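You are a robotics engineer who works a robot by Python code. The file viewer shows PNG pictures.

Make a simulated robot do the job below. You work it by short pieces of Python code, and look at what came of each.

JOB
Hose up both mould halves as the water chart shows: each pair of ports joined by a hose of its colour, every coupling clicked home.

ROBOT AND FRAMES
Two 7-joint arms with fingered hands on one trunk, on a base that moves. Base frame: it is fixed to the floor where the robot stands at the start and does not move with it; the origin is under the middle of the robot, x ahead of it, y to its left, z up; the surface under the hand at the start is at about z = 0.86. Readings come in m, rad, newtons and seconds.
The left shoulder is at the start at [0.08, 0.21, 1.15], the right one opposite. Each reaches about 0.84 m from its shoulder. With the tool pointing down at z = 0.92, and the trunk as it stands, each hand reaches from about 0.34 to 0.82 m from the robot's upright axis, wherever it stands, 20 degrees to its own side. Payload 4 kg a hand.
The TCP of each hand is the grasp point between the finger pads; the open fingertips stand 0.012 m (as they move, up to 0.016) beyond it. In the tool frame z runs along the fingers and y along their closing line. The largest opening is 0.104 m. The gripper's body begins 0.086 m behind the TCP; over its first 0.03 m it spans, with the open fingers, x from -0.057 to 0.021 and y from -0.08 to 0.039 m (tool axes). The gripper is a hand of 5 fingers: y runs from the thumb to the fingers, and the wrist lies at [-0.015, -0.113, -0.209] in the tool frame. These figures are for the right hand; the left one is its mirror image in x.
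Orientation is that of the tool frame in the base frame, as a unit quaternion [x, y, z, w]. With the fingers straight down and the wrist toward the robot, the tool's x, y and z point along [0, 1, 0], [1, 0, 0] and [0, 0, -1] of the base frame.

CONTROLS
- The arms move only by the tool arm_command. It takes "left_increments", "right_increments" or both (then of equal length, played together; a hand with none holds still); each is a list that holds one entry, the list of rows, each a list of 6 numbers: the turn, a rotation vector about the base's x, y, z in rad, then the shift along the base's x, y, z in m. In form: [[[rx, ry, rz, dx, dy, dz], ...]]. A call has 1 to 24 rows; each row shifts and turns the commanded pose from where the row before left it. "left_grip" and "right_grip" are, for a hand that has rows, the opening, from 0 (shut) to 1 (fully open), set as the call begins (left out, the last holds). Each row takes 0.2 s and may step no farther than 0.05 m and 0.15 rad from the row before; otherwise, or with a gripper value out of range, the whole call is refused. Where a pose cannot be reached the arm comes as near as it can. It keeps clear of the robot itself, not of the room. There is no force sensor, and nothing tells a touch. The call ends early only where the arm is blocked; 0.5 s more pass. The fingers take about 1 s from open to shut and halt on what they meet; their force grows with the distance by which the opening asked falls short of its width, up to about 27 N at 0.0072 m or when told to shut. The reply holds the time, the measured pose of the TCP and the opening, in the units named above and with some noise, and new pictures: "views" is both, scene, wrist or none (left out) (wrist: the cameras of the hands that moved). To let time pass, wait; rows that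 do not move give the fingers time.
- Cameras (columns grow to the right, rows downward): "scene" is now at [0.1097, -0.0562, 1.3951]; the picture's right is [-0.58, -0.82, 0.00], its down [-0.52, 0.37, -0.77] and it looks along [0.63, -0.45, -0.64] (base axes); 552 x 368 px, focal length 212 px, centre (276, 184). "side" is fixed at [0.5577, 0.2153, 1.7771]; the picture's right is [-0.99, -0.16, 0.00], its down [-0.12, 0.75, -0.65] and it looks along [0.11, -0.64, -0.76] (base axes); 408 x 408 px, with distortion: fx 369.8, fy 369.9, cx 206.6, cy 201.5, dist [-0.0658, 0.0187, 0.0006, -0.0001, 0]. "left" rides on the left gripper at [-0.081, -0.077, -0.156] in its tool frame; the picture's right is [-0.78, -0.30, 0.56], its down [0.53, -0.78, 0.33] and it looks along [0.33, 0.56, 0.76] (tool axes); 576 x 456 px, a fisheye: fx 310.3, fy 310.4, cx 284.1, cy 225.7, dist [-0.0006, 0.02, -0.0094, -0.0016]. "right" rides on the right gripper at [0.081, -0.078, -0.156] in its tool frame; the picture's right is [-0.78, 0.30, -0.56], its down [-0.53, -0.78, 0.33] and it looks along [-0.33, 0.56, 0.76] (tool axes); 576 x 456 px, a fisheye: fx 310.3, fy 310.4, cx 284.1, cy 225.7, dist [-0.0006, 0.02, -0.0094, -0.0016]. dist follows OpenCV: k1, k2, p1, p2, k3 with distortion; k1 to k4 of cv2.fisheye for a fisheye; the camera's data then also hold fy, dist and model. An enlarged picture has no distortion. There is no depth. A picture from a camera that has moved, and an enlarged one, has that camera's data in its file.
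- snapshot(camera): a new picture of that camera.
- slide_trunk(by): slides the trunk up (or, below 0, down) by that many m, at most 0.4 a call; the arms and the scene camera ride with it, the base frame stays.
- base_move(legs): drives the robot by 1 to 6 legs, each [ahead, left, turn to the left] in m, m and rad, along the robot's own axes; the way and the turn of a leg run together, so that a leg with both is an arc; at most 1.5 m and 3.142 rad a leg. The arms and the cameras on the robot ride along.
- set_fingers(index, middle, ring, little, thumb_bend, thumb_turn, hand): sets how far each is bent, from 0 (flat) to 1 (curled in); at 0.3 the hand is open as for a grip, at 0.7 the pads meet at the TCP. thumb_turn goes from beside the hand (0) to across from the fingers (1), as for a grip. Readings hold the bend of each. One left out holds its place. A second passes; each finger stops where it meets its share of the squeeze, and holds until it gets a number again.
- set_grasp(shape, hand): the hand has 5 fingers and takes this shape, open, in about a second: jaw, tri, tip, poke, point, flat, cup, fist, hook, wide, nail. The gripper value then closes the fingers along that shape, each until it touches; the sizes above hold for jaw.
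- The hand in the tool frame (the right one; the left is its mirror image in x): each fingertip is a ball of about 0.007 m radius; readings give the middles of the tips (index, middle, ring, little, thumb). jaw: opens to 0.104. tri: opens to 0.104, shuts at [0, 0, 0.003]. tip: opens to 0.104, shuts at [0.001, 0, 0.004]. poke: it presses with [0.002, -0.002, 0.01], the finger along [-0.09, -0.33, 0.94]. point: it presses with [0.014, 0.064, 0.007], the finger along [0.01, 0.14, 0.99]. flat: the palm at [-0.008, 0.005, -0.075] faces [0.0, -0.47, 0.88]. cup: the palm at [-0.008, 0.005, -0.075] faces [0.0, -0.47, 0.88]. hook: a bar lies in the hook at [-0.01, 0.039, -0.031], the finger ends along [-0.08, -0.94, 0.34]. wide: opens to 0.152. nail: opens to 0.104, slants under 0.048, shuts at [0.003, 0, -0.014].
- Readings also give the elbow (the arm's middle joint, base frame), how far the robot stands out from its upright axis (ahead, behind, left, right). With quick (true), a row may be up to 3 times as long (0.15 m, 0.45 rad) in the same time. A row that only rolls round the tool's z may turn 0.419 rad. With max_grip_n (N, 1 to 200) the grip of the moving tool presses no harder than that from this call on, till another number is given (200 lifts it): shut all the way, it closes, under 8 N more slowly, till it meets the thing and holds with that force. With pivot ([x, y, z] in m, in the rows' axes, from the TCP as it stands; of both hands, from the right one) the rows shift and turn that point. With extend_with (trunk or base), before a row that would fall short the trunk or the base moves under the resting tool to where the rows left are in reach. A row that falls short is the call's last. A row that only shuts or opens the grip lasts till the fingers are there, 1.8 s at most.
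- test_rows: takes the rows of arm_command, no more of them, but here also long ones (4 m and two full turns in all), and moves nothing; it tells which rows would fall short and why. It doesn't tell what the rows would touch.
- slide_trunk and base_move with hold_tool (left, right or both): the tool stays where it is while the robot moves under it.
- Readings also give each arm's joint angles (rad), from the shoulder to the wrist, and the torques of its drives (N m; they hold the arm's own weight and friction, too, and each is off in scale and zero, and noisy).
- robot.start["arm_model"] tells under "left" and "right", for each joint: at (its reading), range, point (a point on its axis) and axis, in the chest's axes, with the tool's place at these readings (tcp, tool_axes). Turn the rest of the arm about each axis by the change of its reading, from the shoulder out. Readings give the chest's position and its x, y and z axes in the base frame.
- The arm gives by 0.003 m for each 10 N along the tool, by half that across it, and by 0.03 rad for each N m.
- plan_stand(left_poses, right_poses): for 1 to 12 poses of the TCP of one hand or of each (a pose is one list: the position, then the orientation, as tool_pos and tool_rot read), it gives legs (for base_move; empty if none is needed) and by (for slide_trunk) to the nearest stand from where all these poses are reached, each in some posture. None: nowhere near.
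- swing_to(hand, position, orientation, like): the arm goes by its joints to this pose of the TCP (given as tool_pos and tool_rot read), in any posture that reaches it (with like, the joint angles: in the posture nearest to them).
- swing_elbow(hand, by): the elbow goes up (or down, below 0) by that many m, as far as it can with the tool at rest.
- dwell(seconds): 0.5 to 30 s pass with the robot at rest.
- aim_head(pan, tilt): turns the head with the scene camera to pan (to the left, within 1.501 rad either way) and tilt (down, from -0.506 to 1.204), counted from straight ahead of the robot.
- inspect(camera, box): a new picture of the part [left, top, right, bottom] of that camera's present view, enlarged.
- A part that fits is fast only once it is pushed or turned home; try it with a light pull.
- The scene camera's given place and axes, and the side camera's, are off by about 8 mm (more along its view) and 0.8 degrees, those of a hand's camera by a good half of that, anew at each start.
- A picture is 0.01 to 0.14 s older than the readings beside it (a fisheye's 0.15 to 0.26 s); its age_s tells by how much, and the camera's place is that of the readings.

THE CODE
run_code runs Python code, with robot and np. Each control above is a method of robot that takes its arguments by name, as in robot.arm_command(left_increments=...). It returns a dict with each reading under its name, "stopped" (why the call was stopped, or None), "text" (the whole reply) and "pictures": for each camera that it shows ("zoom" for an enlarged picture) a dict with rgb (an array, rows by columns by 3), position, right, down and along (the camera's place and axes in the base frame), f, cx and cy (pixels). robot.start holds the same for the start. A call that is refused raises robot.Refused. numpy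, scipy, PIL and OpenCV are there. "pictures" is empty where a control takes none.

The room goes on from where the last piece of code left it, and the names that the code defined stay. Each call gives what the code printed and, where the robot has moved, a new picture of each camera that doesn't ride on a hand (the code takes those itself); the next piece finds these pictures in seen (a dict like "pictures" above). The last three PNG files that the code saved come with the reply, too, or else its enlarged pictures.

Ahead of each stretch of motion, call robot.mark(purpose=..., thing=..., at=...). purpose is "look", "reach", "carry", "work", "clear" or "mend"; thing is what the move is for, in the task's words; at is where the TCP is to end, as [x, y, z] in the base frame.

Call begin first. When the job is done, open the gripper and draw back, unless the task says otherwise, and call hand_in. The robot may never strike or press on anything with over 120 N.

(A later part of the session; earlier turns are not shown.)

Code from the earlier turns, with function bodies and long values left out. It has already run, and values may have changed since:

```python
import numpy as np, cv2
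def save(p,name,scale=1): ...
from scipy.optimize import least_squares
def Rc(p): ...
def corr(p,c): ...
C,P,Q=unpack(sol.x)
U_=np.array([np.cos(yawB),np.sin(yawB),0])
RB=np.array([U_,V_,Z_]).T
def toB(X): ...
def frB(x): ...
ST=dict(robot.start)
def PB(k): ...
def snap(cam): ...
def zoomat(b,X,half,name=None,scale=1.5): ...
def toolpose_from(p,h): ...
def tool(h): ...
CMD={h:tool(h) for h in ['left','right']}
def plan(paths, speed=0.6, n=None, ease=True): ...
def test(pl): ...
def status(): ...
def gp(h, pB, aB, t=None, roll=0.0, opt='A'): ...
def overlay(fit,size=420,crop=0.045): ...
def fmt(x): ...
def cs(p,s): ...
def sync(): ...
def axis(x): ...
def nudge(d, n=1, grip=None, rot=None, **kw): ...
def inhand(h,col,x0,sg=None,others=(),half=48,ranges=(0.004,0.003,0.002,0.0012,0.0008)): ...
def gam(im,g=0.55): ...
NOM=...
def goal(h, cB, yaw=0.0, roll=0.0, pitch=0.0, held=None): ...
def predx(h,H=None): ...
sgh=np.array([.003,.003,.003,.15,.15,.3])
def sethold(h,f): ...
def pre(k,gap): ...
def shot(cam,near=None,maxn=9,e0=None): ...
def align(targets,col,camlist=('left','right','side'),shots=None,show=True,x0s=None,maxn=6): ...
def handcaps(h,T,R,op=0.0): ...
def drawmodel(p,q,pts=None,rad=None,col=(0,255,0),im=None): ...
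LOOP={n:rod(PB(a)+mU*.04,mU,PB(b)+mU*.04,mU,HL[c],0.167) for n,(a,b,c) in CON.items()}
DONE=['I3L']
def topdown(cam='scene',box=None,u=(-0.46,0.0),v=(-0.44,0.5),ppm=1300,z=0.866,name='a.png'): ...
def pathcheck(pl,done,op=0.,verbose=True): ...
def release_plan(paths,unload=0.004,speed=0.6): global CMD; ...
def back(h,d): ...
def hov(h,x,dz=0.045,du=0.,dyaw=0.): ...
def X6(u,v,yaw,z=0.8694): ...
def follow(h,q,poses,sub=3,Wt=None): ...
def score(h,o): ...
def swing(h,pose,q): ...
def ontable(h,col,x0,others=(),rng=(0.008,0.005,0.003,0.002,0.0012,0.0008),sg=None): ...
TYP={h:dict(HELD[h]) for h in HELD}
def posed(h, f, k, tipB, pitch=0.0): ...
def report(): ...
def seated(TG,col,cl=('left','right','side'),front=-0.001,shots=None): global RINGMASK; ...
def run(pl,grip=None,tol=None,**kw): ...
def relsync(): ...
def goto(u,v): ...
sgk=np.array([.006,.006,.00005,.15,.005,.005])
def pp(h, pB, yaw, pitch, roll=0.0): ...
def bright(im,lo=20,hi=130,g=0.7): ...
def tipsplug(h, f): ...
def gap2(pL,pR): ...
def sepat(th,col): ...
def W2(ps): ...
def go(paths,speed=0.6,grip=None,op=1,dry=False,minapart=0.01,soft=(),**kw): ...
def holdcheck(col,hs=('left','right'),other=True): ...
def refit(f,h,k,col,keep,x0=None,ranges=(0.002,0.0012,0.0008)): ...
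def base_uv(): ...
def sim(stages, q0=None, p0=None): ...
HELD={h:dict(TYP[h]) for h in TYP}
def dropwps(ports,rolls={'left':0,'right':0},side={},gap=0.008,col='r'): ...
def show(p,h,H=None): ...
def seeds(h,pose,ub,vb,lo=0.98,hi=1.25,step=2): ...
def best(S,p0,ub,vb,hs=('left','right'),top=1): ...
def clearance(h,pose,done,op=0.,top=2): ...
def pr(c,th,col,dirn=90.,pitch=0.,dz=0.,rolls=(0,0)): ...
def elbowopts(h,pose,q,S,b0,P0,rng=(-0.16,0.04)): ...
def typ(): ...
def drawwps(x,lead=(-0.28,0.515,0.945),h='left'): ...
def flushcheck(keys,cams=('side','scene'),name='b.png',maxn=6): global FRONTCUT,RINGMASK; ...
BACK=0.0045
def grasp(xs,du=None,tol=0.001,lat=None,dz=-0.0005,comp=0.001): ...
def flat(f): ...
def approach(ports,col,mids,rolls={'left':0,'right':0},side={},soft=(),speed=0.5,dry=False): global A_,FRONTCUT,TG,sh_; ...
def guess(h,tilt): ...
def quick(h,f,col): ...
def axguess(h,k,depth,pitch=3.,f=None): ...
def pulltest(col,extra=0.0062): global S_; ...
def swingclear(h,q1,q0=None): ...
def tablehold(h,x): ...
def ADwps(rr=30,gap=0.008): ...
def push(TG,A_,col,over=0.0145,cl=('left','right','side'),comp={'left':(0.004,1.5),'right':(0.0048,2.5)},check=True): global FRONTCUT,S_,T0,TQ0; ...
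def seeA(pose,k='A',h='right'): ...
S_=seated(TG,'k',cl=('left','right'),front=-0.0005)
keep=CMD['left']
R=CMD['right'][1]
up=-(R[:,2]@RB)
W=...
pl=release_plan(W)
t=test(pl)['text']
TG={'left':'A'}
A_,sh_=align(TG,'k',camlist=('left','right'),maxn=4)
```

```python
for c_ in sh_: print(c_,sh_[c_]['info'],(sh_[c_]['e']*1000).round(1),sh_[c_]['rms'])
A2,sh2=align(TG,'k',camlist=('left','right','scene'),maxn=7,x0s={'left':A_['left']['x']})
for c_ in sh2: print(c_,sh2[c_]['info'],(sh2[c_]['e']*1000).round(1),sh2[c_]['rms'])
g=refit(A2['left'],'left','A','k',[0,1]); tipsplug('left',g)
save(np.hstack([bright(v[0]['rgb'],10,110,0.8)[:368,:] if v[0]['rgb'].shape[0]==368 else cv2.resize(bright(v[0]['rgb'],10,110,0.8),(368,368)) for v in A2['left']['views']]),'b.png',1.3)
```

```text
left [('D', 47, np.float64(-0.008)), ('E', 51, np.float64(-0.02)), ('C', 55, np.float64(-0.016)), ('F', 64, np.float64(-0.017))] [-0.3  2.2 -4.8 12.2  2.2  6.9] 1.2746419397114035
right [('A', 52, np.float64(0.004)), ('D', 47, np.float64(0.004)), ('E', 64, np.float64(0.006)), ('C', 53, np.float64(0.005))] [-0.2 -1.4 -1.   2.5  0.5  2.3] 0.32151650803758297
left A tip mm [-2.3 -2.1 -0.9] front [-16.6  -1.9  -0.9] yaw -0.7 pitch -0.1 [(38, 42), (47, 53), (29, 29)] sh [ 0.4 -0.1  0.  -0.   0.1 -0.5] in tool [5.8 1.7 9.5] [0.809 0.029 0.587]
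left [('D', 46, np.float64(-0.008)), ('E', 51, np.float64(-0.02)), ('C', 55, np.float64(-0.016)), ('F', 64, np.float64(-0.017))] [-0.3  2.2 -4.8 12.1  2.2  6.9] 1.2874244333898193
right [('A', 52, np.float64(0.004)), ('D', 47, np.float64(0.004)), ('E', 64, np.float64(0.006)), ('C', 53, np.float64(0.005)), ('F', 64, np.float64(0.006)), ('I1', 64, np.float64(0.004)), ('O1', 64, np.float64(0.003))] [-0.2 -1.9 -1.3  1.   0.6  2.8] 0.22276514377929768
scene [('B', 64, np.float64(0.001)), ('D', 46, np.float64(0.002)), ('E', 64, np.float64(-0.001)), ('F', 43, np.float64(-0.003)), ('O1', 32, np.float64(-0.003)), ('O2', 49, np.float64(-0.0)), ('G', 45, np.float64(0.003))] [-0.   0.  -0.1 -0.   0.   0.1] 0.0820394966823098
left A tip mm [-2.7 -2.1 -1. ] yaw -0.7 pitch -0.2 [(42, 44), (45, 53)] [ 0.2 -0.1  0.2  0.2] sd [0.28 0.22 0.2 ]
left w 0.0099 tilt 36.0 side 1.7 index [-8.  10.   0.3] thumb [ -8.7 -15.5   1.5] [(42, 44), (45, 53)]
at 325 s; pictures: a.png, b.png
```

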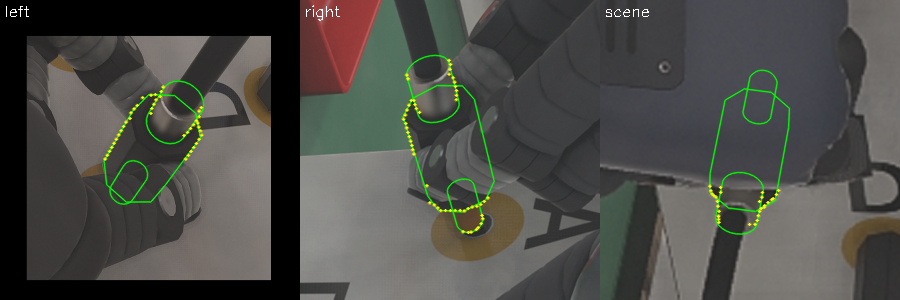

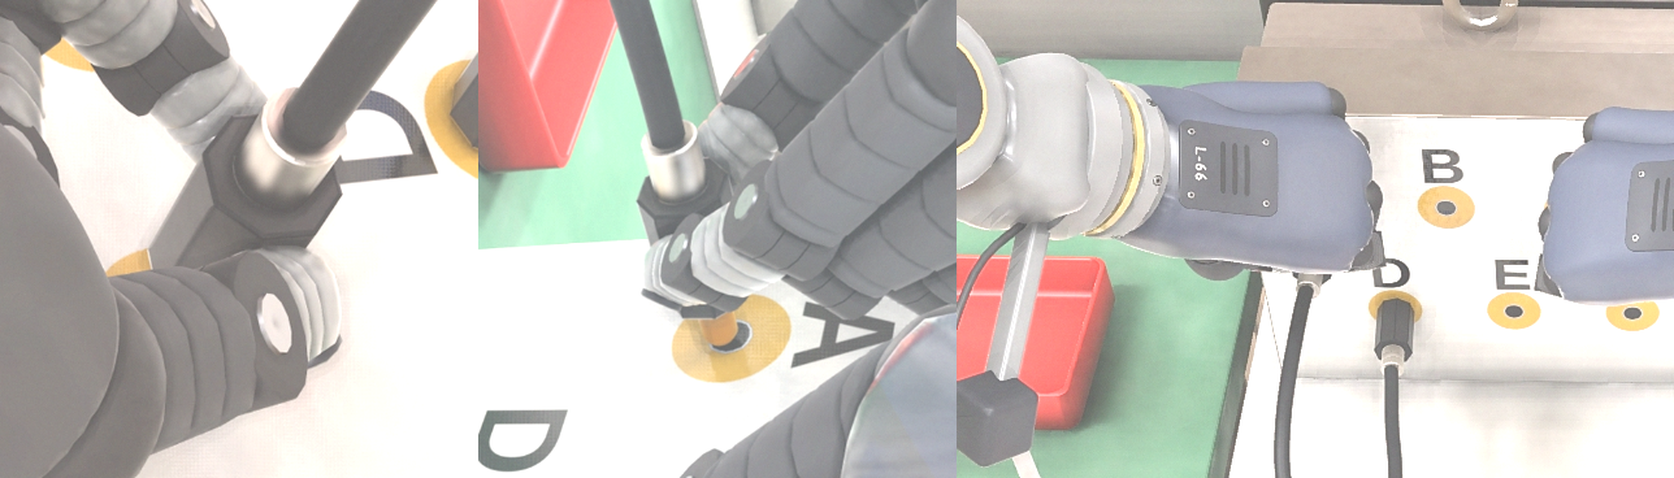

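```python
def pnp(s,sg=np.array([.0025]*3+[.006]*3)):
    cam=s['cam']
    if not s['obs']: s['e']=np.zeros(6); s['rms']=0; return
    if len(s['obs'])<3 or cam in ('side','scene'): sg=np.array([.001]*3+[.003]*3)
    X=np.array([frB(PB(k)) for _,k,_ in s['obs']]); K=np.array([[p['f'],p['cx'],p['cy']] for p,_,_ in s['obs']]); uv=np.array([u for _,_,u in s['obs']])
    def rs(e):
        q=corr(s['pose'],C[cam]+e); c=(X-q['position'])@Rc(q); return np.r_[((c[:,:2]/c[:,2:]*K[:,:1]+K[:,1:]-uv)/0.6).ravel(),e/sg]
    so=least_squares(rs,np.zeros(6),loss='soft_l1',x_scale=0.001); s['e']=so.x; s['rms']=float(np.sqrt(np.mean(rs(so.x)[:-6]**2))); s['res']=rs(so.x)[:-6]
for c_ in sh2: pnp(sh2[c_]); print(c_,(sh2[c_]['e']*1000).round(1),sh2[c_]['rms'],sh2[c_]['res'].round(1))
A_,sh2=align(TG,'k',shots=sh2,x0s={'left':A2['left']['x']}); tipsplug('left',A_['left'])
print([ (toolpose_from(snap('left'),'left')[0]-tool('left')[0]).round(4) for i in range(3)])
```

```text
left [-0.5  4.  -4.4 18.4  3.   7. ] 0.4635896320376358 [-0.7  0.1  0.9  0.4 -0.   0.2 -0.1 -0.6]
right [-0.2 -2.  -1.3  0.7  0.8  2.7] 0.21071599798236784 [-0.2 -0.2  0.4  0.3 -0.1 -0.1  0.2  0.2 -0.2 -0.2  0.1  0.  -0.  -0. ]
scene [-0.   0.  -0.1 -0.   0.   0.1] 0.0820394966823098 [ 0.   0.2 -0.1 -0.1 -0.   0.  -0.  -0.1 -0.1 -0.   0.1  0.   0.1 -0. ]
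left A tip mm [-2.1 -1.9 -0.9] front [-16.4  -1.7  -0.9] yaw -0.8 pitch -0.1 [(40, 43), (48, 55), (30, 30)] sh [ 0.3 -0.  -0.1 -0.1  0.3 -0.4] in tool [5.4 1.6 9.1] [0.811 0.026 0.584]
left w 0.0099 tilt 35.8 side 1.5 index [-7.9 10.   0.2] thumb [ -8.4 -15.5   1.4] [(40, 43), (48, 55), (30, 30)]
[array([0., 0., 0.]), array([0., 0., 0.]), array([0., 0., 0.])]
at 325 s; pictures: a.png
```

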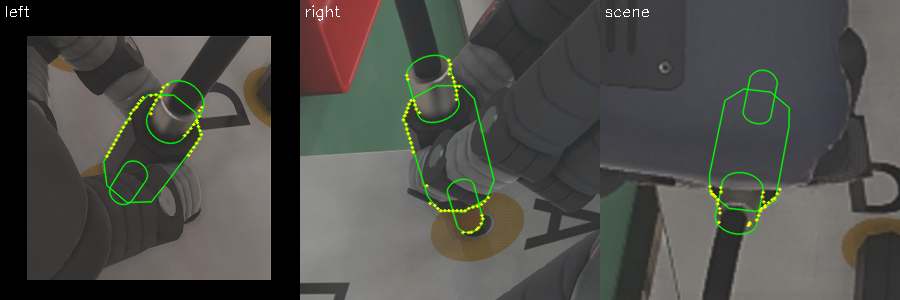

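```python
push(TG,A_,'k',cl=('left','right','scene'))
```

```text
left moved [9.6 3.7 2.9] force [ 7.  -0.1  0.2] 0.01
left moved [19.9  4.4  2.2] force [22.   3.  -0.9] 0.0104
left A front mm [ 0.  0. -0.] sd 0.23 yaw -0.1 pitch 0.2 [(45, 46), (41, 42), (31, 33)] in tool [0.8 1.5 6.2] [ 0.789 -0.008  0.614]
left w 0.0104 tilt 37.9 side -0.5 index [-2.3 11.3  1.1] thumb [ -5.7 -14.4   0.6] [(45, 46), (41, 42), (31, 33)]
at 327 s; pictures: scene, side, a.png
```

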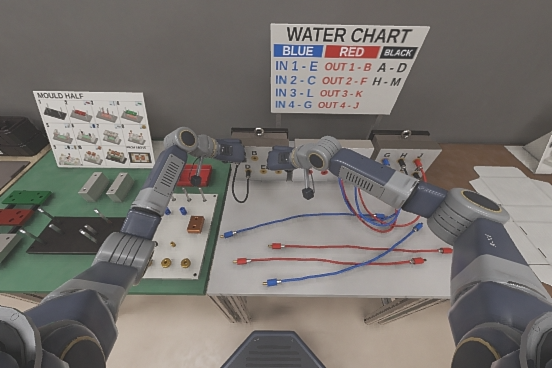

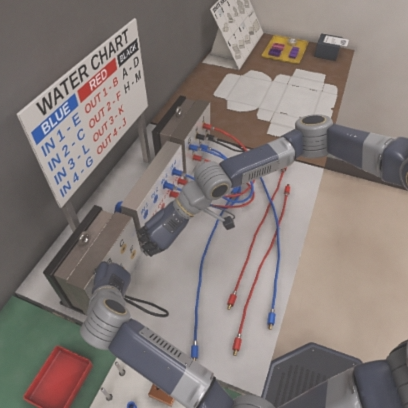

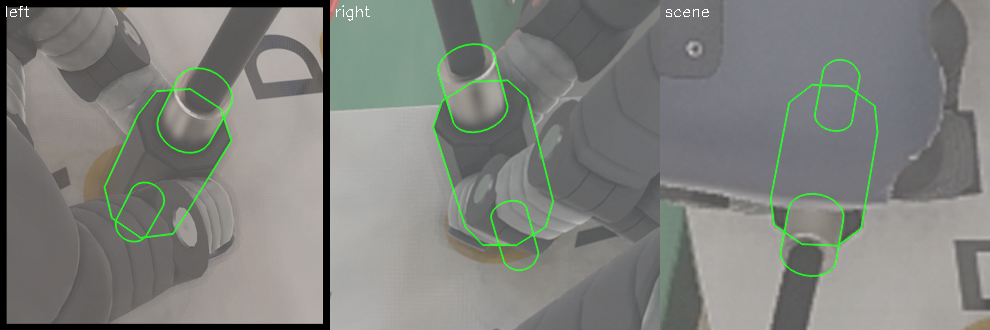

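```python
nudge({'left':[-0.0185,-0.003,0]},n=4,tol=0.03); report(); S_=seated(TG,'k',cl=('left','right','scene'),front=-0.0005)
ims=[]
for c_,hf in (('side',62),('scene',58)):
    b=snap(c_); s=shot(c_,near=['G','H','K'],maxn=5); p=zoomat(b,frB(np.array([-0.16,-0.22,0.92])),hf); q=cs(p,s); im=p['rgb'].copy()
    for n,col_ in (('O4J',(255,255,0)),('I4G',(0,255,255)),('O3K',(0,255,0)),('I3L',(255,0,255))): drawmodel(p,q,LOOP[n][::2],None,col_,im)
    ims.append(cv2.resize(im,(int(700*im.shape[1]/im.shape[0]),700)))
save(np.hstack(ims),'b.png')
```

```text
left moved [16.1  5.6  1.3] force [-6.6  2.3  1.6] 0.0096
left A front mm [-0.1  0.1 -0. ] sd 0.24 yaw -0.3 pitch 0.3 [(45, 46), (39, 39), (19, 20)] in tool [2.  2.1 6.9] [0.776 0.004 0.631]
at 328 s; pictures: scene, side, a.png, b.png
```

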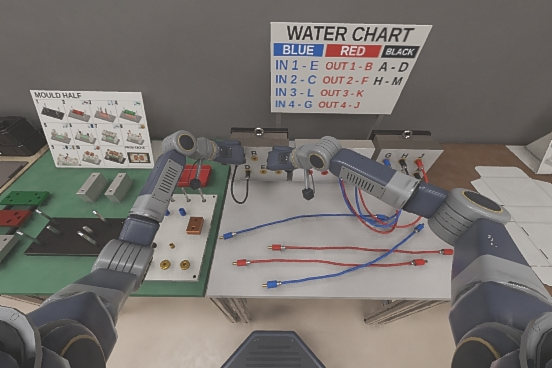

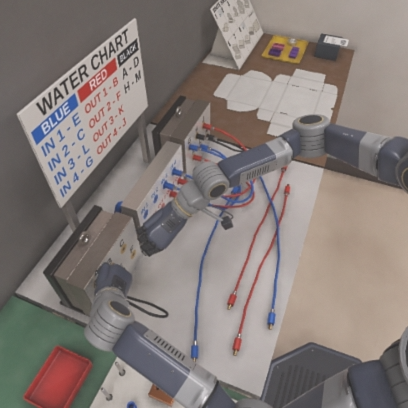

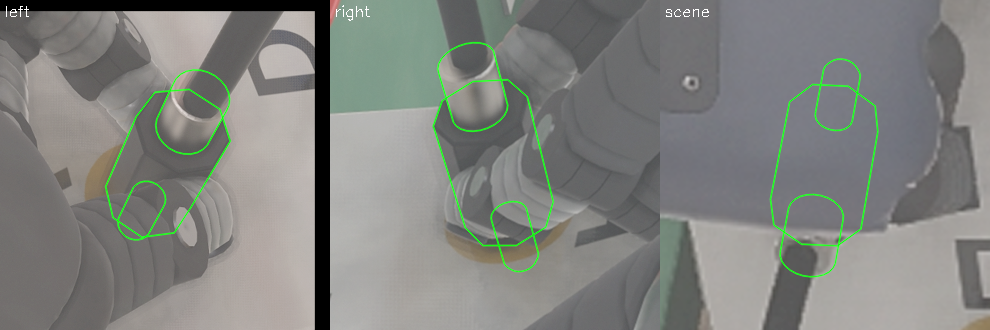

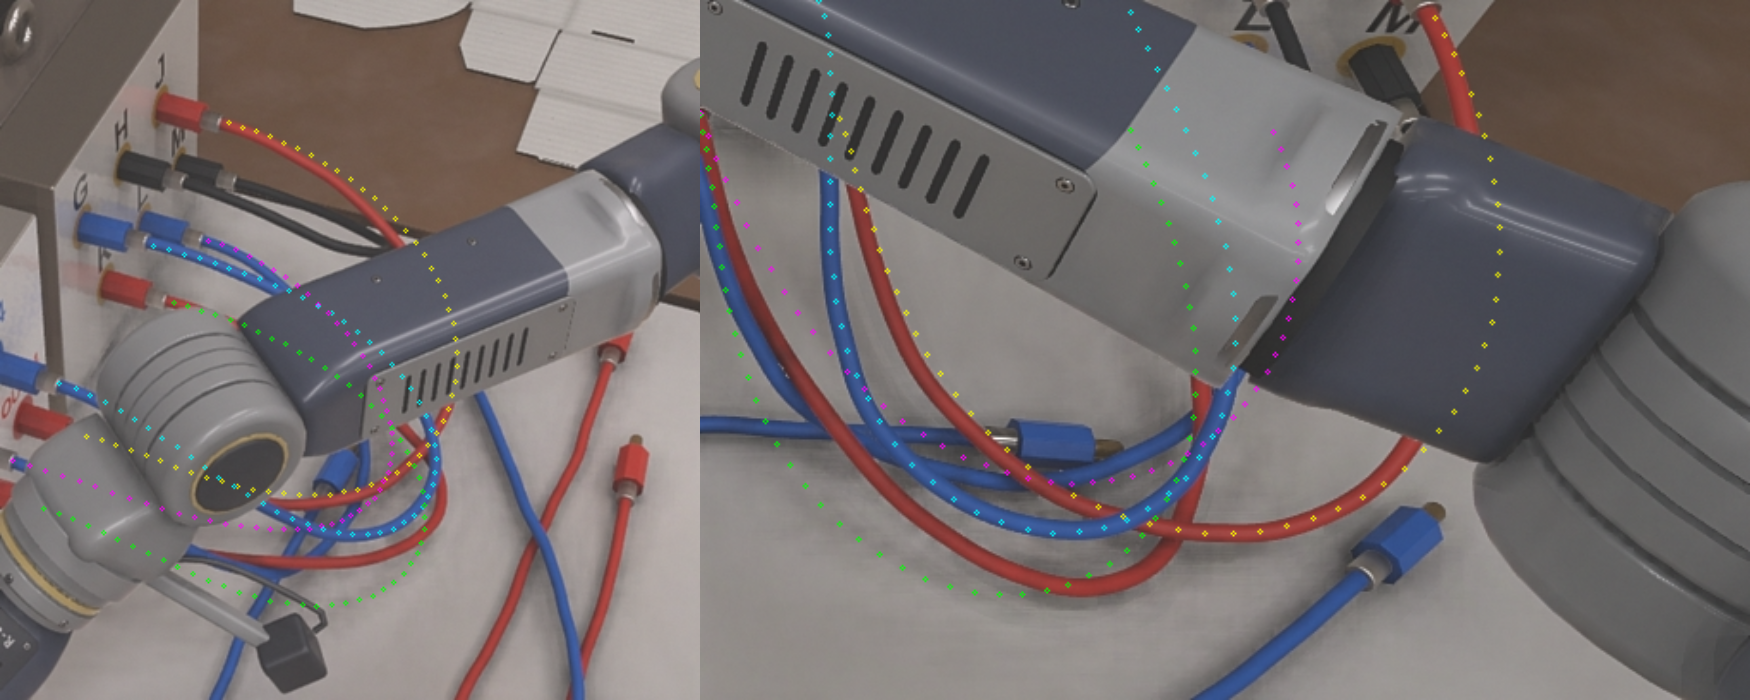

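```python
DONE.append('AD'); keep=CMD['right']; relsync(); CMD['right']=tool('right'); typ()
xR=X6(-0.211,-0.293,-52); xL=X6(-0.401,0.214,99)
for yw in (-52,-60,-68):
    print(yw,[(pt,)+clearance('right',pp('right',xR[:3]-axis(xR)*BACK,yw,pt),DONE,1,1)[0] for pt in (0,6,12)])
P_,R_,N_=handcaps('right',*hov('right',xR,0),1); D=np.linalg.norm(P_[:,None]-LOOP['O4J'][None],axis=2)-R_[:,None]-0.0033
for nm in ('index','middle','ring','little'):
    d=D[N_==nm]; i,j=np.unravel_index(d.argmin(),d.shape); print(nm,round(d.min()*1000),P_[N_==nm][i].round(3),LOOP['O4J'][j].round(3))
```

```text
-52 [(0, -11, 'hose O4J', 'ring'), (6, -10, 'hose O4J', 'index'), (12, -9, 'hose O4J', 'middle')]
-60 [(0, -9, 'hose O4J', 'ring'), (6, -9, 'hose O4J', 'ring'), (12, -10, 'hose O4J', 'index')]
-68 [(0, -9, 'hose O4J', 'ring'), (6, -8, 'hose O4J', 'ring'), (12, -9, 'hose O4J', 'ring')]
index -8 [-0.216 -0.242  0.902] [-0.22  -0.244  0.902]
middle -7 [-0.21  -0.257  0.91 ] [-0.214 -0.26   0.91 ]
ring -11 [-0.206 -0.273  0.919] [-0.206 -0.274  0.919]
little 0 [-0.202 -0.28   0.936] [-0.198 -0.283  0.926]
at 328 s; pictures: none, as the robot has not moved
```

```python
s_=np.linspace(0,1,110); w_=np.sin(np.pi*s_)**2
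if LOOP['O3K'][:,2].min()<0.87:
    LOOP['O3K']=LOOP['O3K']+np.outer(w_,[-0.006,-0.004,0.022]); LOOP['O2F']=LOOP['O2F']+np.outer(w_,[-0.006,0,0.022]); LOOP['I3L']=LOOP['I3L']+np.outer(w_,[0.003,0,-0.008])
for d in (0.04,0.06,0.08,0.10):
    x_=X6(-0.211-0.55*d,-0.293+0.83*d,-57-40*d); print(d,x_[:2].round(3),clearance('right',hov('right',x_,0),DONE,1,3))
xR2=X6(-0.252,-0.232,-60)
lead=goal('left',[-0.395,0.285,0.91],95,0,17)
lift=[(goal('left',[-0.39,0.283,0.96],96,0,24),goal('right',[-0.275,-0.232,0.925],-66,0,17)),pr([-0.335,0.025,1.01],14,'b',100,25),pr([-0.31,0.0,1.08],45,'b',92,25)]
DW=dropwps({'left':'E','right':'I1'},rolls={'left':-15,'right':0}); m2=pr([-0.118,0.175,1.08],80,'b',90,22)
for rl in (0,-10,-20,-30): print(rl,[clearance('left',p,DONE,0,2) for p in dropwps({'left':'E'},rolls={'left':rl})['left']+[goal('left',pre('E',-0.0143),0,rl)]], gap2(goal('left',pre('E',0),0,rl),goal('right',pre('I1',0))))
for ub,vb in [(-0.87,-0.02),(-0.87,0.04),(-0.90,0.02),(-0.84,0.03)]:
    S=[{'left':[hov('left',xL,0),lead],'right':[hov('right',xR2,0)]},W2(lift),('base',-0.69,0.18),{'left':[m2[0]]+DW['left'],'right':[m2[1]]+DW['right']}]
    best(S,{'left':hov('left',xL,0.045),'right':hov('right',xR2,0.06)},ub,vb)
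```

```text
0.04 [-0.233 -0.26 ] [(-10, 'hose O4J', 'index'), (5, 'hose O3K', 'index'), (20, 'hose I4G', 'index')]
0.06 [-0.244 -0.243] [(-2, 'hose O4J', 'index'), (1, 'hose O3K', 'index'), (17, 'hose I4G', 'index')]
0.08 [-0.255 -0.227] [(1, 'hose O3K', 'index'), (10, 'hose O4J', 'index'), (17, 'hose I4G', 'index')]
0.1 [-0.266 -0.21 ] [(5, 'hose O3K', 'index'), (19, 'hose I4G', 'index'), (23, 'hose O4J', 'index')]
0 [[(71, 'hose AD', 'thumb'), (80, 'face', 'index')], [(39, 'hose AD', 'thumb'), (45, 'face', 'little')], [(26, 'hose AD', 'wrist'), (30, 'plug D', 'thumb')], [(9, 'face', 'little'), (20, 'hose AD', 'camera')]] (91, 'ring', 'index')
-10 [[(73, 'hose AD', 'thumb'), (79, 'face', 'index')], [(45, 'face', 'little'), (49, 'hose AD', 'thumb')], [(31, 'face', 'little'), (32, 'hose AD', 'thumb')], [(9, 'face', 'little'), (26, 'plug D', 'thumb')]] (76, 'little', 'index')
-20 [[(75, 'hose AD', 'thumb'), (79, 'face', 'index')], [(45, 'face', 'little'), (51, 'hose AD', 'thumb')], [(31, 'face', 'little'), (33, 'plug D', 'thumb')], [(9, 'face', 'little'), (29, 'plug D', 'thumb')]] (61, 'little', 'index')
-30 [[(78, 'hose AD', 'thumb'), (79, 'face', 'index')], [(45, 'face', 'little'), (54, 'hose AD', 'thumb')], [(31, 'face', 'little'), (35, 'plug D', 'thumb')], [(9, 'face', 'little'), (31, 'plug D', 'thumb')]] (47, 'palm', 'index')
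-0.87 -0.02 left ((0.21), (1.0), [((0.32), (1.51), (1.0)), ((0.33), (1.2), (1.0)), ((0.5), (0.74), (1.05))], ([ 0.55,  0.4 , -1.22,  1.67, -0.54, -1.72,  0.46]), ([ 0.45,  1.1 , -1.46,  1.13,  1.17, -0.78, -1.26]))
-0.87 -0.02 right ((0.4), (1.06), [((0.95), (0.94), (1.05)), ((0.55), (1.01), (1.04)), ((0.54), (0.5), (1.09))], ([ 0.68,  0.77, -1.35,  1.48,  0.  , -1.09,  0.07]), ([ 0.61,  1.29, -1.61,  1.23,  1.69, -0.61, -1.4 ]))
-0.87 0.04 left ((0.16), (1.01), [((0.19), (1.69), (1.0)), ((0.16), (1.34), (1.01)), ((0.52), (0.74), (1.05))], ([ 0.26,  0.48, -1.13,  1.57, -0.5 , -1.85,  0.59]), ([ 0.45,  1.1 , -1.46,  1.13,  1.17, -0.78, -1.26]))
-0.87 0.04 right ((0.4), (1.05), [((1.04), (0.83), (1.03)), ((0.54), (0.89), (1.02)), ((0.53), (0.69), (1.06))], ([ 0.82,  0.68, -1.25,  1.5 ,  0.05, -1.  , -0.17]), ([ 0.6 ,  1.15, -1.4 ,  1.23,  1.49, -0.76, -1.39]))
-0.9 0.02 left ((0.24), (1.02), [((0.27), (1.63), (1.01)), ((0.24), (1.25), (1.02)), ((0.58), (0.74), (1.06))], ([ 0.29,  0.53, -1.1 ,  1.5 , -0.45, -1.77,  0.56]), ([ 0.45,  1.1 , -1.46,  1.13,  1.17, -0.78, -1.26]))
-0.9 0.02 right ((0.41), (1.08), [((1.06), (0.83), (1.06)), ((0.65), (0.9), (1.05)), ((0.6), (0.51), (1.1))], ([ 0.71,  0.83, -1.33,  1.37,  0.1 , -0.97, -0.  ]), ([ 0.61,  1.29, -1.61,  1.23,  1.69, -0.61, -1.4 ]))
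-0.84 0.03 left ((0.16), (1.0), [((0.19), (1.64), (0.99)), ((0.18), (1.36), (0.99)), ((0.44), (0.75), (1.03))], ([ 0.38,  0.38, -1.21,  1.68, -0.58, -1.86,  0.55]), ([ 0.45,  1.09, -1.44,  1.13,  1.15, -0.79, -1.27]))
-0.84 0.03 right ((0.31), (1.03), [((0.94), (0.88), (1.02)), ((0.43), (0.92), (1.01)), ((0.44), (0.69), (1.05))], ([ 0.91,  0.6 , -1.31,  1.62, -0.01, -1.04, -0.17]), ([ 0.59,  1.14, -1.4 ,  1.23,  1.48, -0.76, -1.39]))
at 328 s; pictures: none, as the robot has not moved
```

```python
rel={'left':[back('left',[-0.012,0.0,0.025]),goal('left',[-0.075,0.36,1.05],10),goal('left',[-0.14,0.40,1.06],50)],
     'right':[goal('right',[-0.06,0.17,1.02],-12),goal('right',[-0.075,0.11,1.05],-22),goal('right',[-0.10,0.02,1.07],-35)]}
pl=release_plan(rel,unload=0.004)
pl['right'][0][0]=[0.]*6; pl['right'][0][2][3:]=(np.array(pl['right'][0][2][3:])+U_*0.004).tolist()
pathcheck(pl,DONE,1); t=test(pl)['text']; assert 'every row is in reach' in t
robot.mark(purpose='clear',thing='black hose A - D',at=rel['left'][-1][0].tolist())
r=run(pl,grip={'left':0.31})
robot.mark(purpose='reach',thing='blue hose for IN 1 - E',at=hov('left',xL,0.0)[0].tolist())
goto(-0.89,0.0); status()
td=topdown('side',name='a.png'); _=flushcheck(['A','D'])
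ph=hov('left',xL,0.048); b0=base_uv()
S=[{'left':[hov('left',xL,0),lead],'right':[hov('right',xR2,0)]},W2(lift),('base',-0.69,0.18),{'left':[m2[0]]+DW['left'],'right':[m2[1]]+DW['right']}]
o=best(S,{'left':ph,'right':hov('right',xR2,0.06)},*b0,top=2); ql=o['left'][3]; qr=o['right'][3]; swingclear('left',ql)
```

```text
left 16 rows [(4, 'plug A', 'index', 0), (10, 'face', 'thumb', 0), (17, 'hose AD', 'index', 0), (54, 'plug D', 'index', 0)]
right 16 rows [(44, 'face', 'little', 0), (89, 'hose I3L', 'thumb', 13), (104, 'plug I3', 'thumb', 11), (109, 'hose I4G', 'thumb', 15)]
hands apart 89
base [-0.8882 -0.0015] -0.23
left tcp [-0.3364  0.1792  1.0664] err mm [0. 0. 0.] rot err deg [0. 0. 0.] w 0.0352 elbow [-0.67  0.3   1.03] q [ 0.52  0.62 -0.78  1.91  0.19 -1.48 -0.52]
right tcp [-0.3031 -0.1869  1.0753] err mm [0. 0. 0.] rot err deg [0. 0. 0.] w 0.0308 elbow [-0.64 -0.45  1.2 ] q [ 0.89  1.28 -1.46  1.78  0.82 -0.98 -0.27]
A front mm [-0.1  0.2 -0.2] sd 0.25 yaw -2.2 pitch -0.3 [(63, 66), (52, 55)]
D front mm [-0.7 -0.5 -0.3] sd 0.29 yaw 1.4 pitch 0.9 [(37, 50), (52, 53)]
-0.8881865633116047 -0.0014908932660952412 left ((0.29), (1.01), [((0.3), (1.56), (1.01)), ((0.29), (1.2), (1.01)), ((0.56), (0.72), (1.06))], ([ 0.43,  0.48, -1.15,  1.58, -0.49, -1.74,  0.51]), ([ 0.46,  1.1 , -1.48,  1.12,  1.19, -0.76, -1.27]))
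-0.8881865633116047 -0.0014908932660952412 left ((0.17), (1.04), [((0.24), (1.69), (1.03)), ((0.17), (1.23), (1.05)), ((0.56), (0.5), (1.14))], ([ 0.52,  0.63, -1.39,  1.58, -0.3 , -1.8 ,  0.66]), ([ 0.43,  1.37, -1.9 ,  1.12,  1.55, -0.5 , -1.18]))
-0.8881865633116047 -0.0014908932660952412 right ((0.42), (1.04), [((1.02), (0.86), (1.03)), ((0.63), (0.91), (1.02)), ((0.6), (0.81), (1.04))], ([ 0.57,  0.65, -1.06,  1.39, -0.04, -1.02, -0.15]), ([ 0.54,  1.04, -1.23,  1.21,  1.35, -0.86, -1.43]))
-0.8881865633116047 -0.0014908932660952412 right ((0.37), (1.08), [((1.02), (0.87), (1.06)), ((0.63), (0.94), (1.05)), ((0.6), (0.47), (1.1))], ([ 0.66,  0.81, -1.33,  1.39,  0.06, -1.02,  0.05]), ([ 0.58,  1.29, -1.62,  1.21,  1.72, -0.6 , -1.42]))
swing left (51, 'table', 'thumb') apart (175, 'wrist', 'camera') [[-0.34, 0.18, 1.07], [-0.35, 0.19, 1.03], [-0.36, 0.19, 0.99], [-0.37, 0.2, 0.96], [-0.39, 0.2, 0.94], [-0.4, 0.21, 0.92]]
at 335 s; pictures: scene, side, a.png, b.png
```

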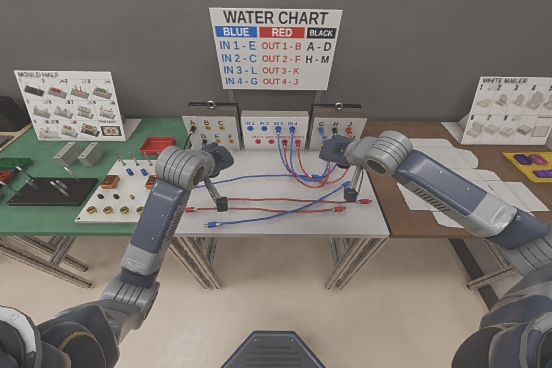

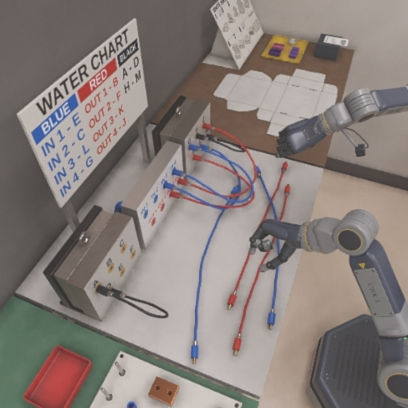

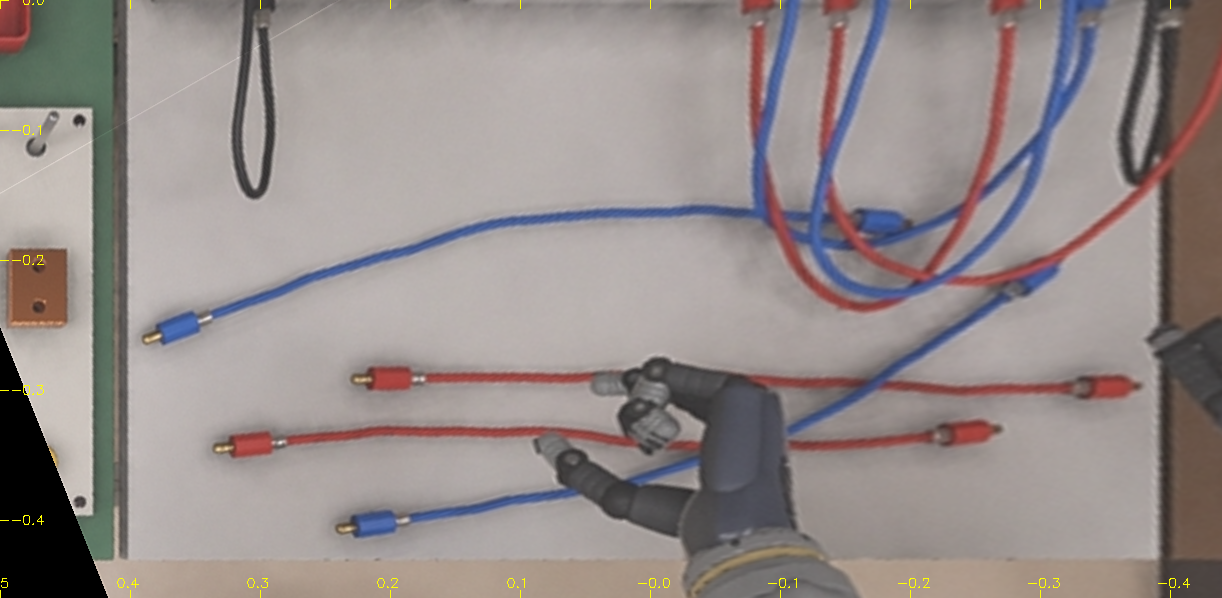

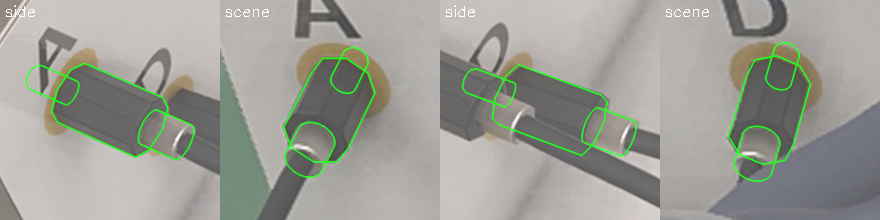

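```python
swing('left',ph,ql)
f1=ontable('left','b',xL,sg=sgk,others=['side']); save(overlay(f1),'b.png'); xl=flat(f1)
assert np.linalg.norm(xl[:2]-xL[:2])<0.008 and f1['inl'][0][0]>60 and np.abs(f1['sh']).max()<0.003
grasp({'left':xl},comp=0.0007); nudge({'left':[0,0,0]},n=4,grip={'left':0})
f=inhand('left','b',predx('left',NOM['left']),sgh,others=['side']); sethold('left',f); tipsplug('left',f); print(fmt(f['x'])); save(gam(overlay(f,400,0.035),0.7),'a.png')
```

```text
left u -0.4023 v 0.2132 z 0.8694 yaw 98.0 pitch -0.2 roll 0.3 [(74, 82), (113, 116)] [ 0.  -0.   0.2  1.4]
left pinch error mm [-0.2 -1.4  0.7]
left w 0.0136 tilt 39.3 side 0.1 index [-6.6 11.5  0.2] thumb [ -7.5 -14.    2.2] [(38, 38), (99, 104)]
u -0.4026 v 0.2131 z 0.8691 yaw 98.1 pitch 0.6 roll 0.6
at 340 s; pictures: scene, side, b.png, a.png
```

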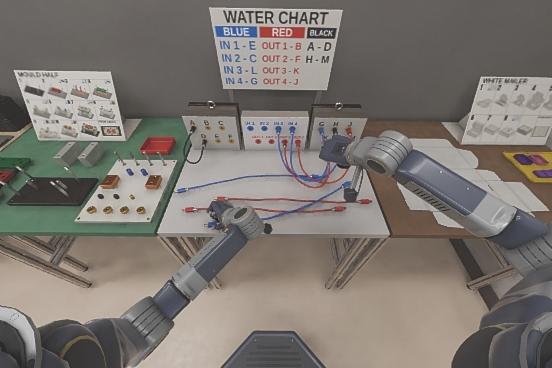

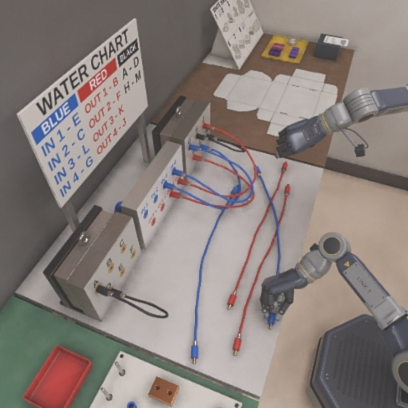

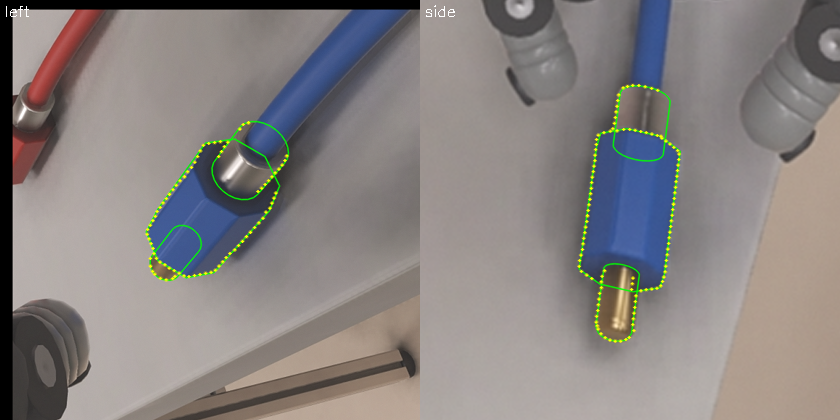

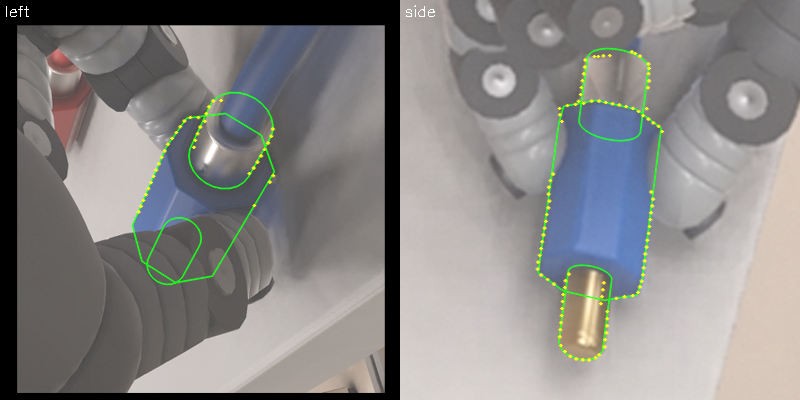

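```python
sync()
pull=[goal('left',[-0.403,0.235,0.885],97,0,9),goal('left',[-0.402,0.293,0.905],97,0,16)]
robot.mark(purpose='carry',thing='blue hose for IN 1 - E, drawn clear of the red loop',at=pull[-1][0].tolist())
r=go({'left':pull},speed=0.4,op=0)
td=topdown('side',name='a.png'); td=topdown('scene',name='b.png')
```

```text
left 8 rows [(11, 'table', 'thumb', 1), (149, 'green low', 'index', 7), (207, 'hose AD', 'index', 7)]
hands apart 191
at 342 s; pictures: scene, side, a.png, b.png
```

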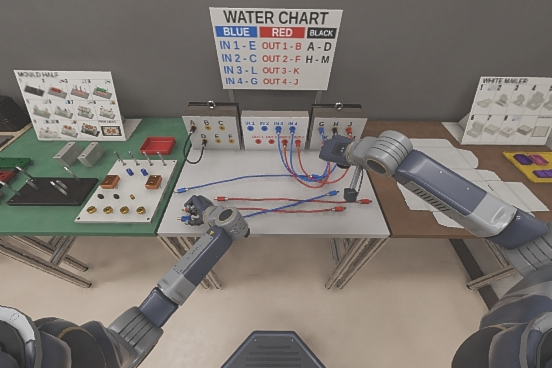

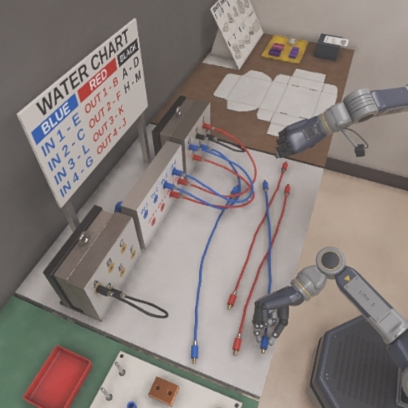

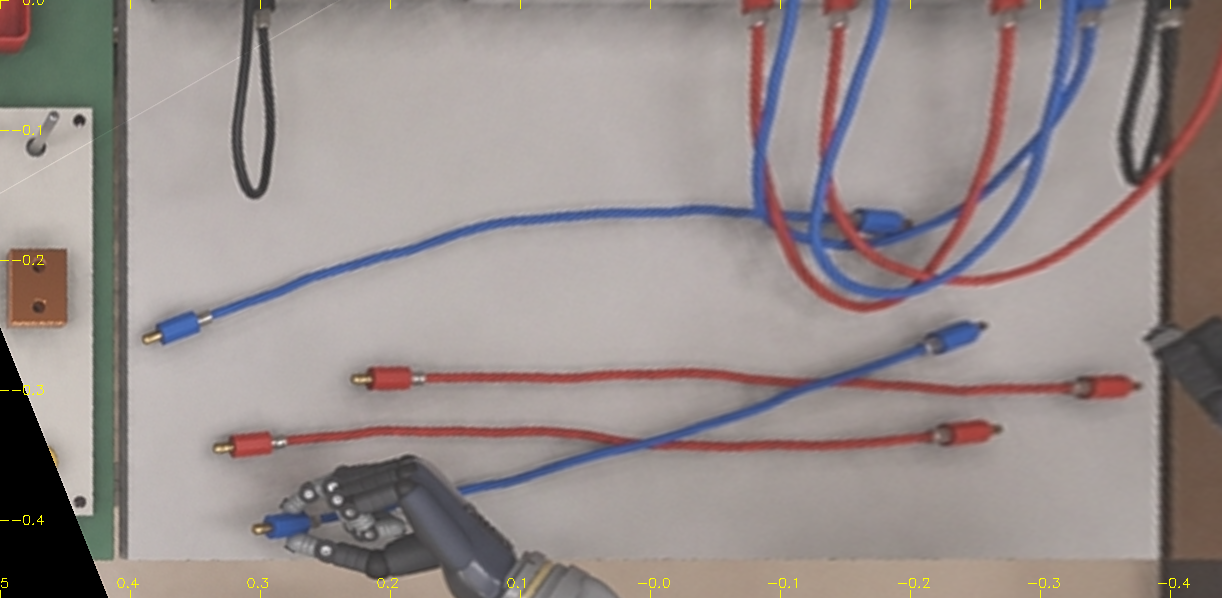

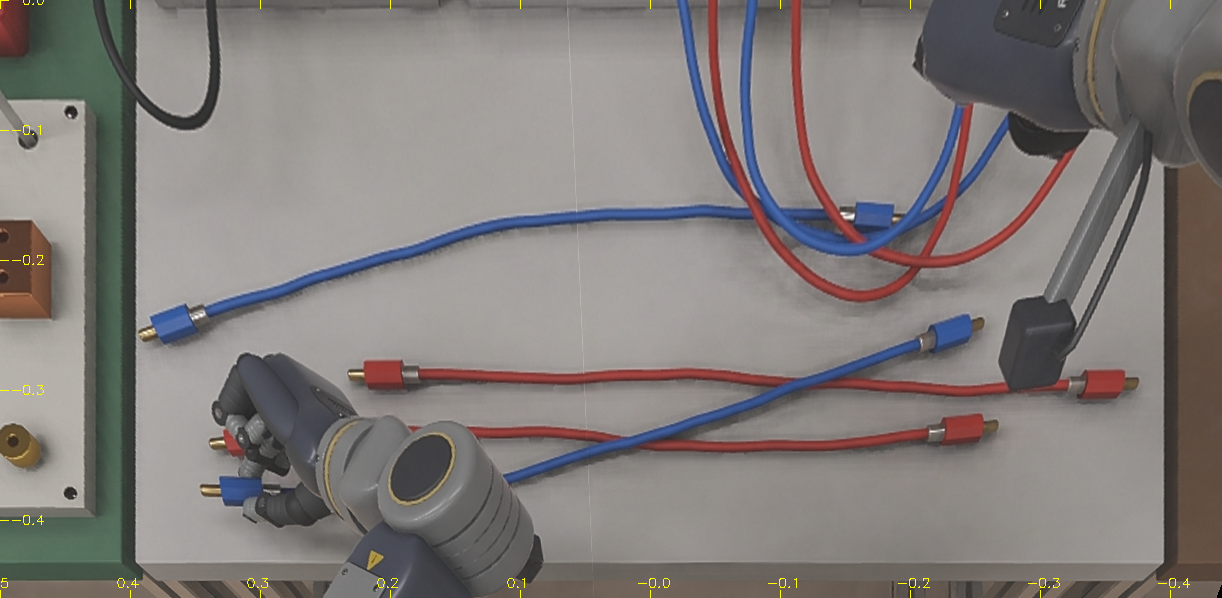

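```python
xR2=X6(-0.258,-0.231,-70)
for yw in (-70,-64): print(yw,clearance('right',hov('right',X6(-0.260,-0.231,yw),0),DONE,1,3))
ph=hov('right',X6(-0.258,-0.231,-66),0.055,du=-0.012); b0=base_uv()
lift=[(goal('left',[-0.398,0.288,0.955],100,0,24),goal('right',[-0.278,-0.228,0.925],-70,0,17)),pr([-0.335,0.025,1.01],14,'b',101,25),pr([-0.31,0.0,1.08],45,'b',92,25)]
S=[{'right':[hov('right',xR2,0)]},W2(lift),('base',-0.69,0.18),{'left':[m2[0]]+DW['left'],'right':[m2[1]]+DW['right']}]
o=best(S,{'left':CMD['left'],'right':ph},*b0,hs=('right',)); qr=o['right'][3]
assert swingclear('right',qr)>12
robot.mark(purpose='reach',thing='other coupling of the blue hose',at=hov('right',xR2,0.0)[0].tolist())
swing('right',ph,qr)
f2=ontable('right','b',xR2,sg=np.array([.006,.006,.0002,.15,.02,.12])); save(overlay(f2),'a.png')
```

```text
-70 [(3, 'hose O3K', 'index'), (8, 'hose O4J', 'index'), (16, 'hose I4G', 'index')]
-64 [(5, 'hose O3K', 'index'), (12, 'hose O4J', 'index'), (20, 'hose I4G', 'index')]
-0.8882082916504536 -0.0013932824096761687 right ((0.46), (1.03), [((0.92), (1.0), (1.03)), ((0.63), (1.05), (1.03)), ((0.6), (0.78), (1.04))], ([ 0.54,  0.61, -1.05,  1.42, -0.16, -1.11, -0.03]), ([ 0.55,  1.06, -1.27,  1.21,  1.39, -0.83, -1.42]))
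swing right (30, 'hose I4G', 'index') apart (157, 'wrist', 'camera') [[-0.3, -0.18, 1.08], [-0.28, -0.19, 1.07], [-0.26, -0.19, 1.05], [-0.25, -0.2, 1.02], [-0.25, -0.22, 0.98], [-0.27, -0.23, 0.93]]
right u -0.2583 v -0.2308 z 0.8697 yaw -69.8 pitch -2.5 roll 1.8 [(83, 85)] [0. 0.]
at 345 s; pictures: scene, side, a.png
```

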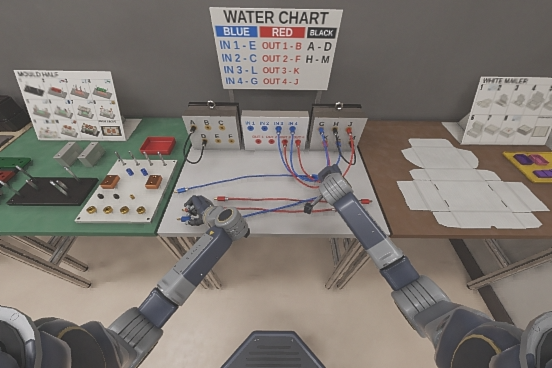

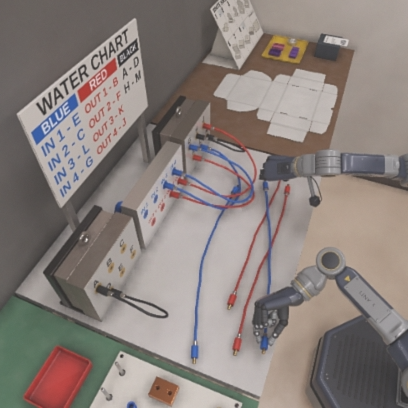

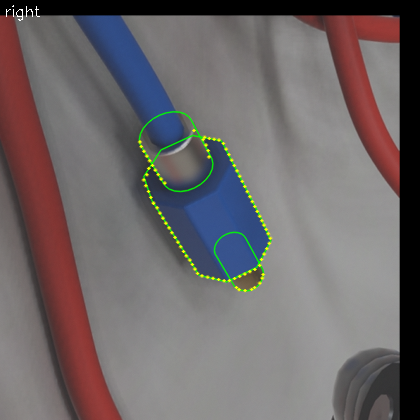

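```python
xr=flat(f2); xr[2]=0.8697; xr[3]=np.radians(-66.5); a=axis(xr); p_=xr[:3]-a*BACK
print([clearance('right',gp('right',p_+[d,0,z],a),DONE,1,1) for d,z in [(-0.009,0.028),(-0.0055,0.012),(-0.003,0)]])
grasp({'right':xr},du={'right':-0.007},lat={'right':-0.003},dz=-0.0003,comp=0.001)
nudge({'right':[0,0,0]},n=4,grip={'right':0})
f=inhand('right','b',predx('right',NOM['right']),sgh,others=['scene']); sethold('right',f); tipsplug('right',f); print(fmt(f['x'])); save(gam(overlay(f,400,0.035),0.7),'a.png')
```

```text
[[(15, 'hose O4J', 'index')], [(12, 'hose O4J', 'index')], [(5, 'hose O3K', 'index')]]
right pinch error mm [-0.  -1.7  1.9]
corrected ['right']
right w 0.0095 tilt 43.4 side -2.5 index [-4.4 13.6 -1.4] thumb [ -4.3 -14.2   0.1] [(43, 45), (9, 11)]
u -0.2616 v -0.2290 z 0.8704 yaw -68.8 pitch -3.1 roll 0.0
at 349 s; pictures: scene, side, a.png
```

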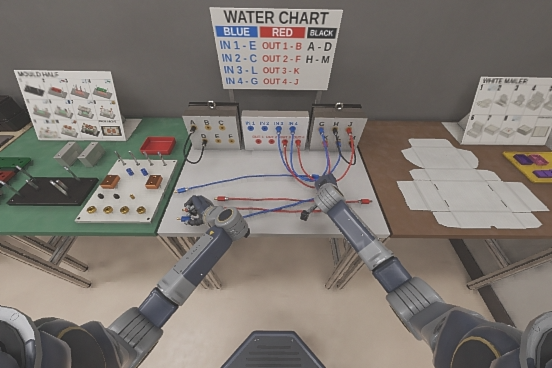

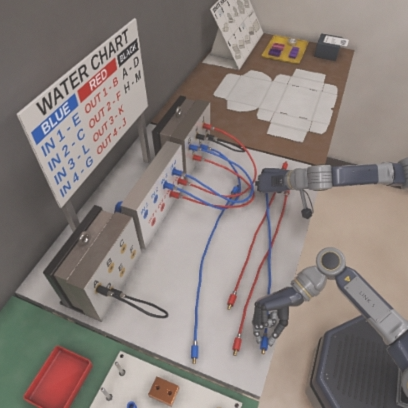

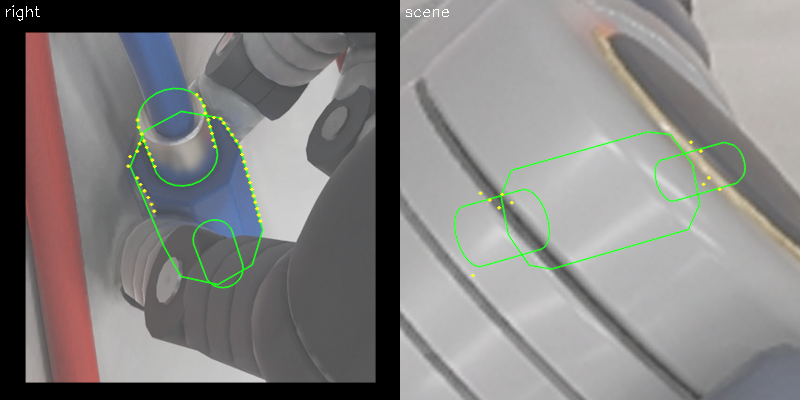

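```python
sync()
lift=[(goal('left',[-0.398,0.286,0.955],100,0,24),goal('right',[-0.282,-0.228,0.925],-70,0,16)),pr([-0.335,0.025,1.01],14,'b',101,25),pr([-0.31,0.0,1.08],45,'b',92,26)]
DW=dropwps({'left':'E','right':'I1'},rolls={'left':-8,'right':0}); m2=pr([-0.125,0.175,1.08],78,'b',90,22)
_=sim([W2(lift),('base',-0.69,0.18),{'left':[m2[0]]+DW['left'],'right':[m2[1]]+DW['right']}])
robot.mark(purpose='carry',thing='blue hose to E and IN 1',at=goal('left',pre('E',0.008))[0].tolist())
r=go(W2(lift),speed=0.5,op=0); goto(-0.69,0.18); status()
holdcheck('b',other=False)
print(show(CMD['left'],'left',HELD['left']),show(CMD['right'],'right',HELD['right']))
```

```text
0 left margin 0.22 j6 1.19 elbow low 1.01 in 0.29 err 0.0 [ 0.9  0.7 -1.4  2.  -0.2 -1.2 -0.4] [-0.71  0.36  1.04]
0 right margin 0.64 j6 0.97 elbow low 1.02 in 0.29 err 0.0 [ 0.9  0.6 -1.3  1.9 -0.2 -1.  -0.6] [-0.73 -0.34  1.03]
   apart (230, 'wrist', 'wrist')
2 left margin 0.55 j6 0.63 elbow low 1.05 in 0.36 err 0.0 [ 0.5  1.1 -1.5  1.1  1.3 -0.6 -1.3] [-0.39  0.54  1.14]
2 right margin 0.58 j6 0.61 elbow low 1.03 in 0.34 err 0.0 [ 0.6  1.1 -1.4  1.3  1.4 -0.6 -1.4] [-0.41 -0.2   1.15]
   apart (79, 'little', 'index')
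left 20 rows [(39, 'table', 'thumb', 0), (146, 'green low', 'index', 0), (203, 'hose AD', 'index', 4)]
right 20 rows [(11, 'hose O3K', 'index', 0), (18, 'hose O4J', 'index', 0), (20, 'hose I4G', 'index', 0)]
hands apart 91
base [-0.6834  0.1735] 0.06
left tcp [-0.1164  0.3904  1.0809] err mm [ 0.3  0.2 -0. ] rot err deg [-0.  0.  0.] w 0.0136 elbow [-0.5   0.53  1.04] q [ 0.87  0.65 -1.39  1.97 -0.26 -1.2  -0.38]
right tcp [-0.1025 -0.0319  1.0761] err mm [0. 0. 0.] rot err deg [0. 0. 0.] w 0.0085 elbow [-0.52 -0.17  1.02] q [ 0.87  0.56 -1.31  1.93 -0.23 -1.03 -0.58]
left w 0.0136 tilt 39.3 side -0.1 index [-5.7 11.6 -0. ] thumb [ -6.8 -14.5   1.1] [(43, 43)]
right w 0.0085 tilt 41.9 side -1.7 index [-5.4 13.  -1.8] thumb [ -5.5 -15.    0.6] [(48, 48)]
([-0.112, 0.396, 1.081], np.float64(47.4), np.float64(26.3)) ([-0.097, -0.038, 1.077], np.float64(-42.6), np.float64(27.0))
at 357 s; pictures: scene, side, a.png
```

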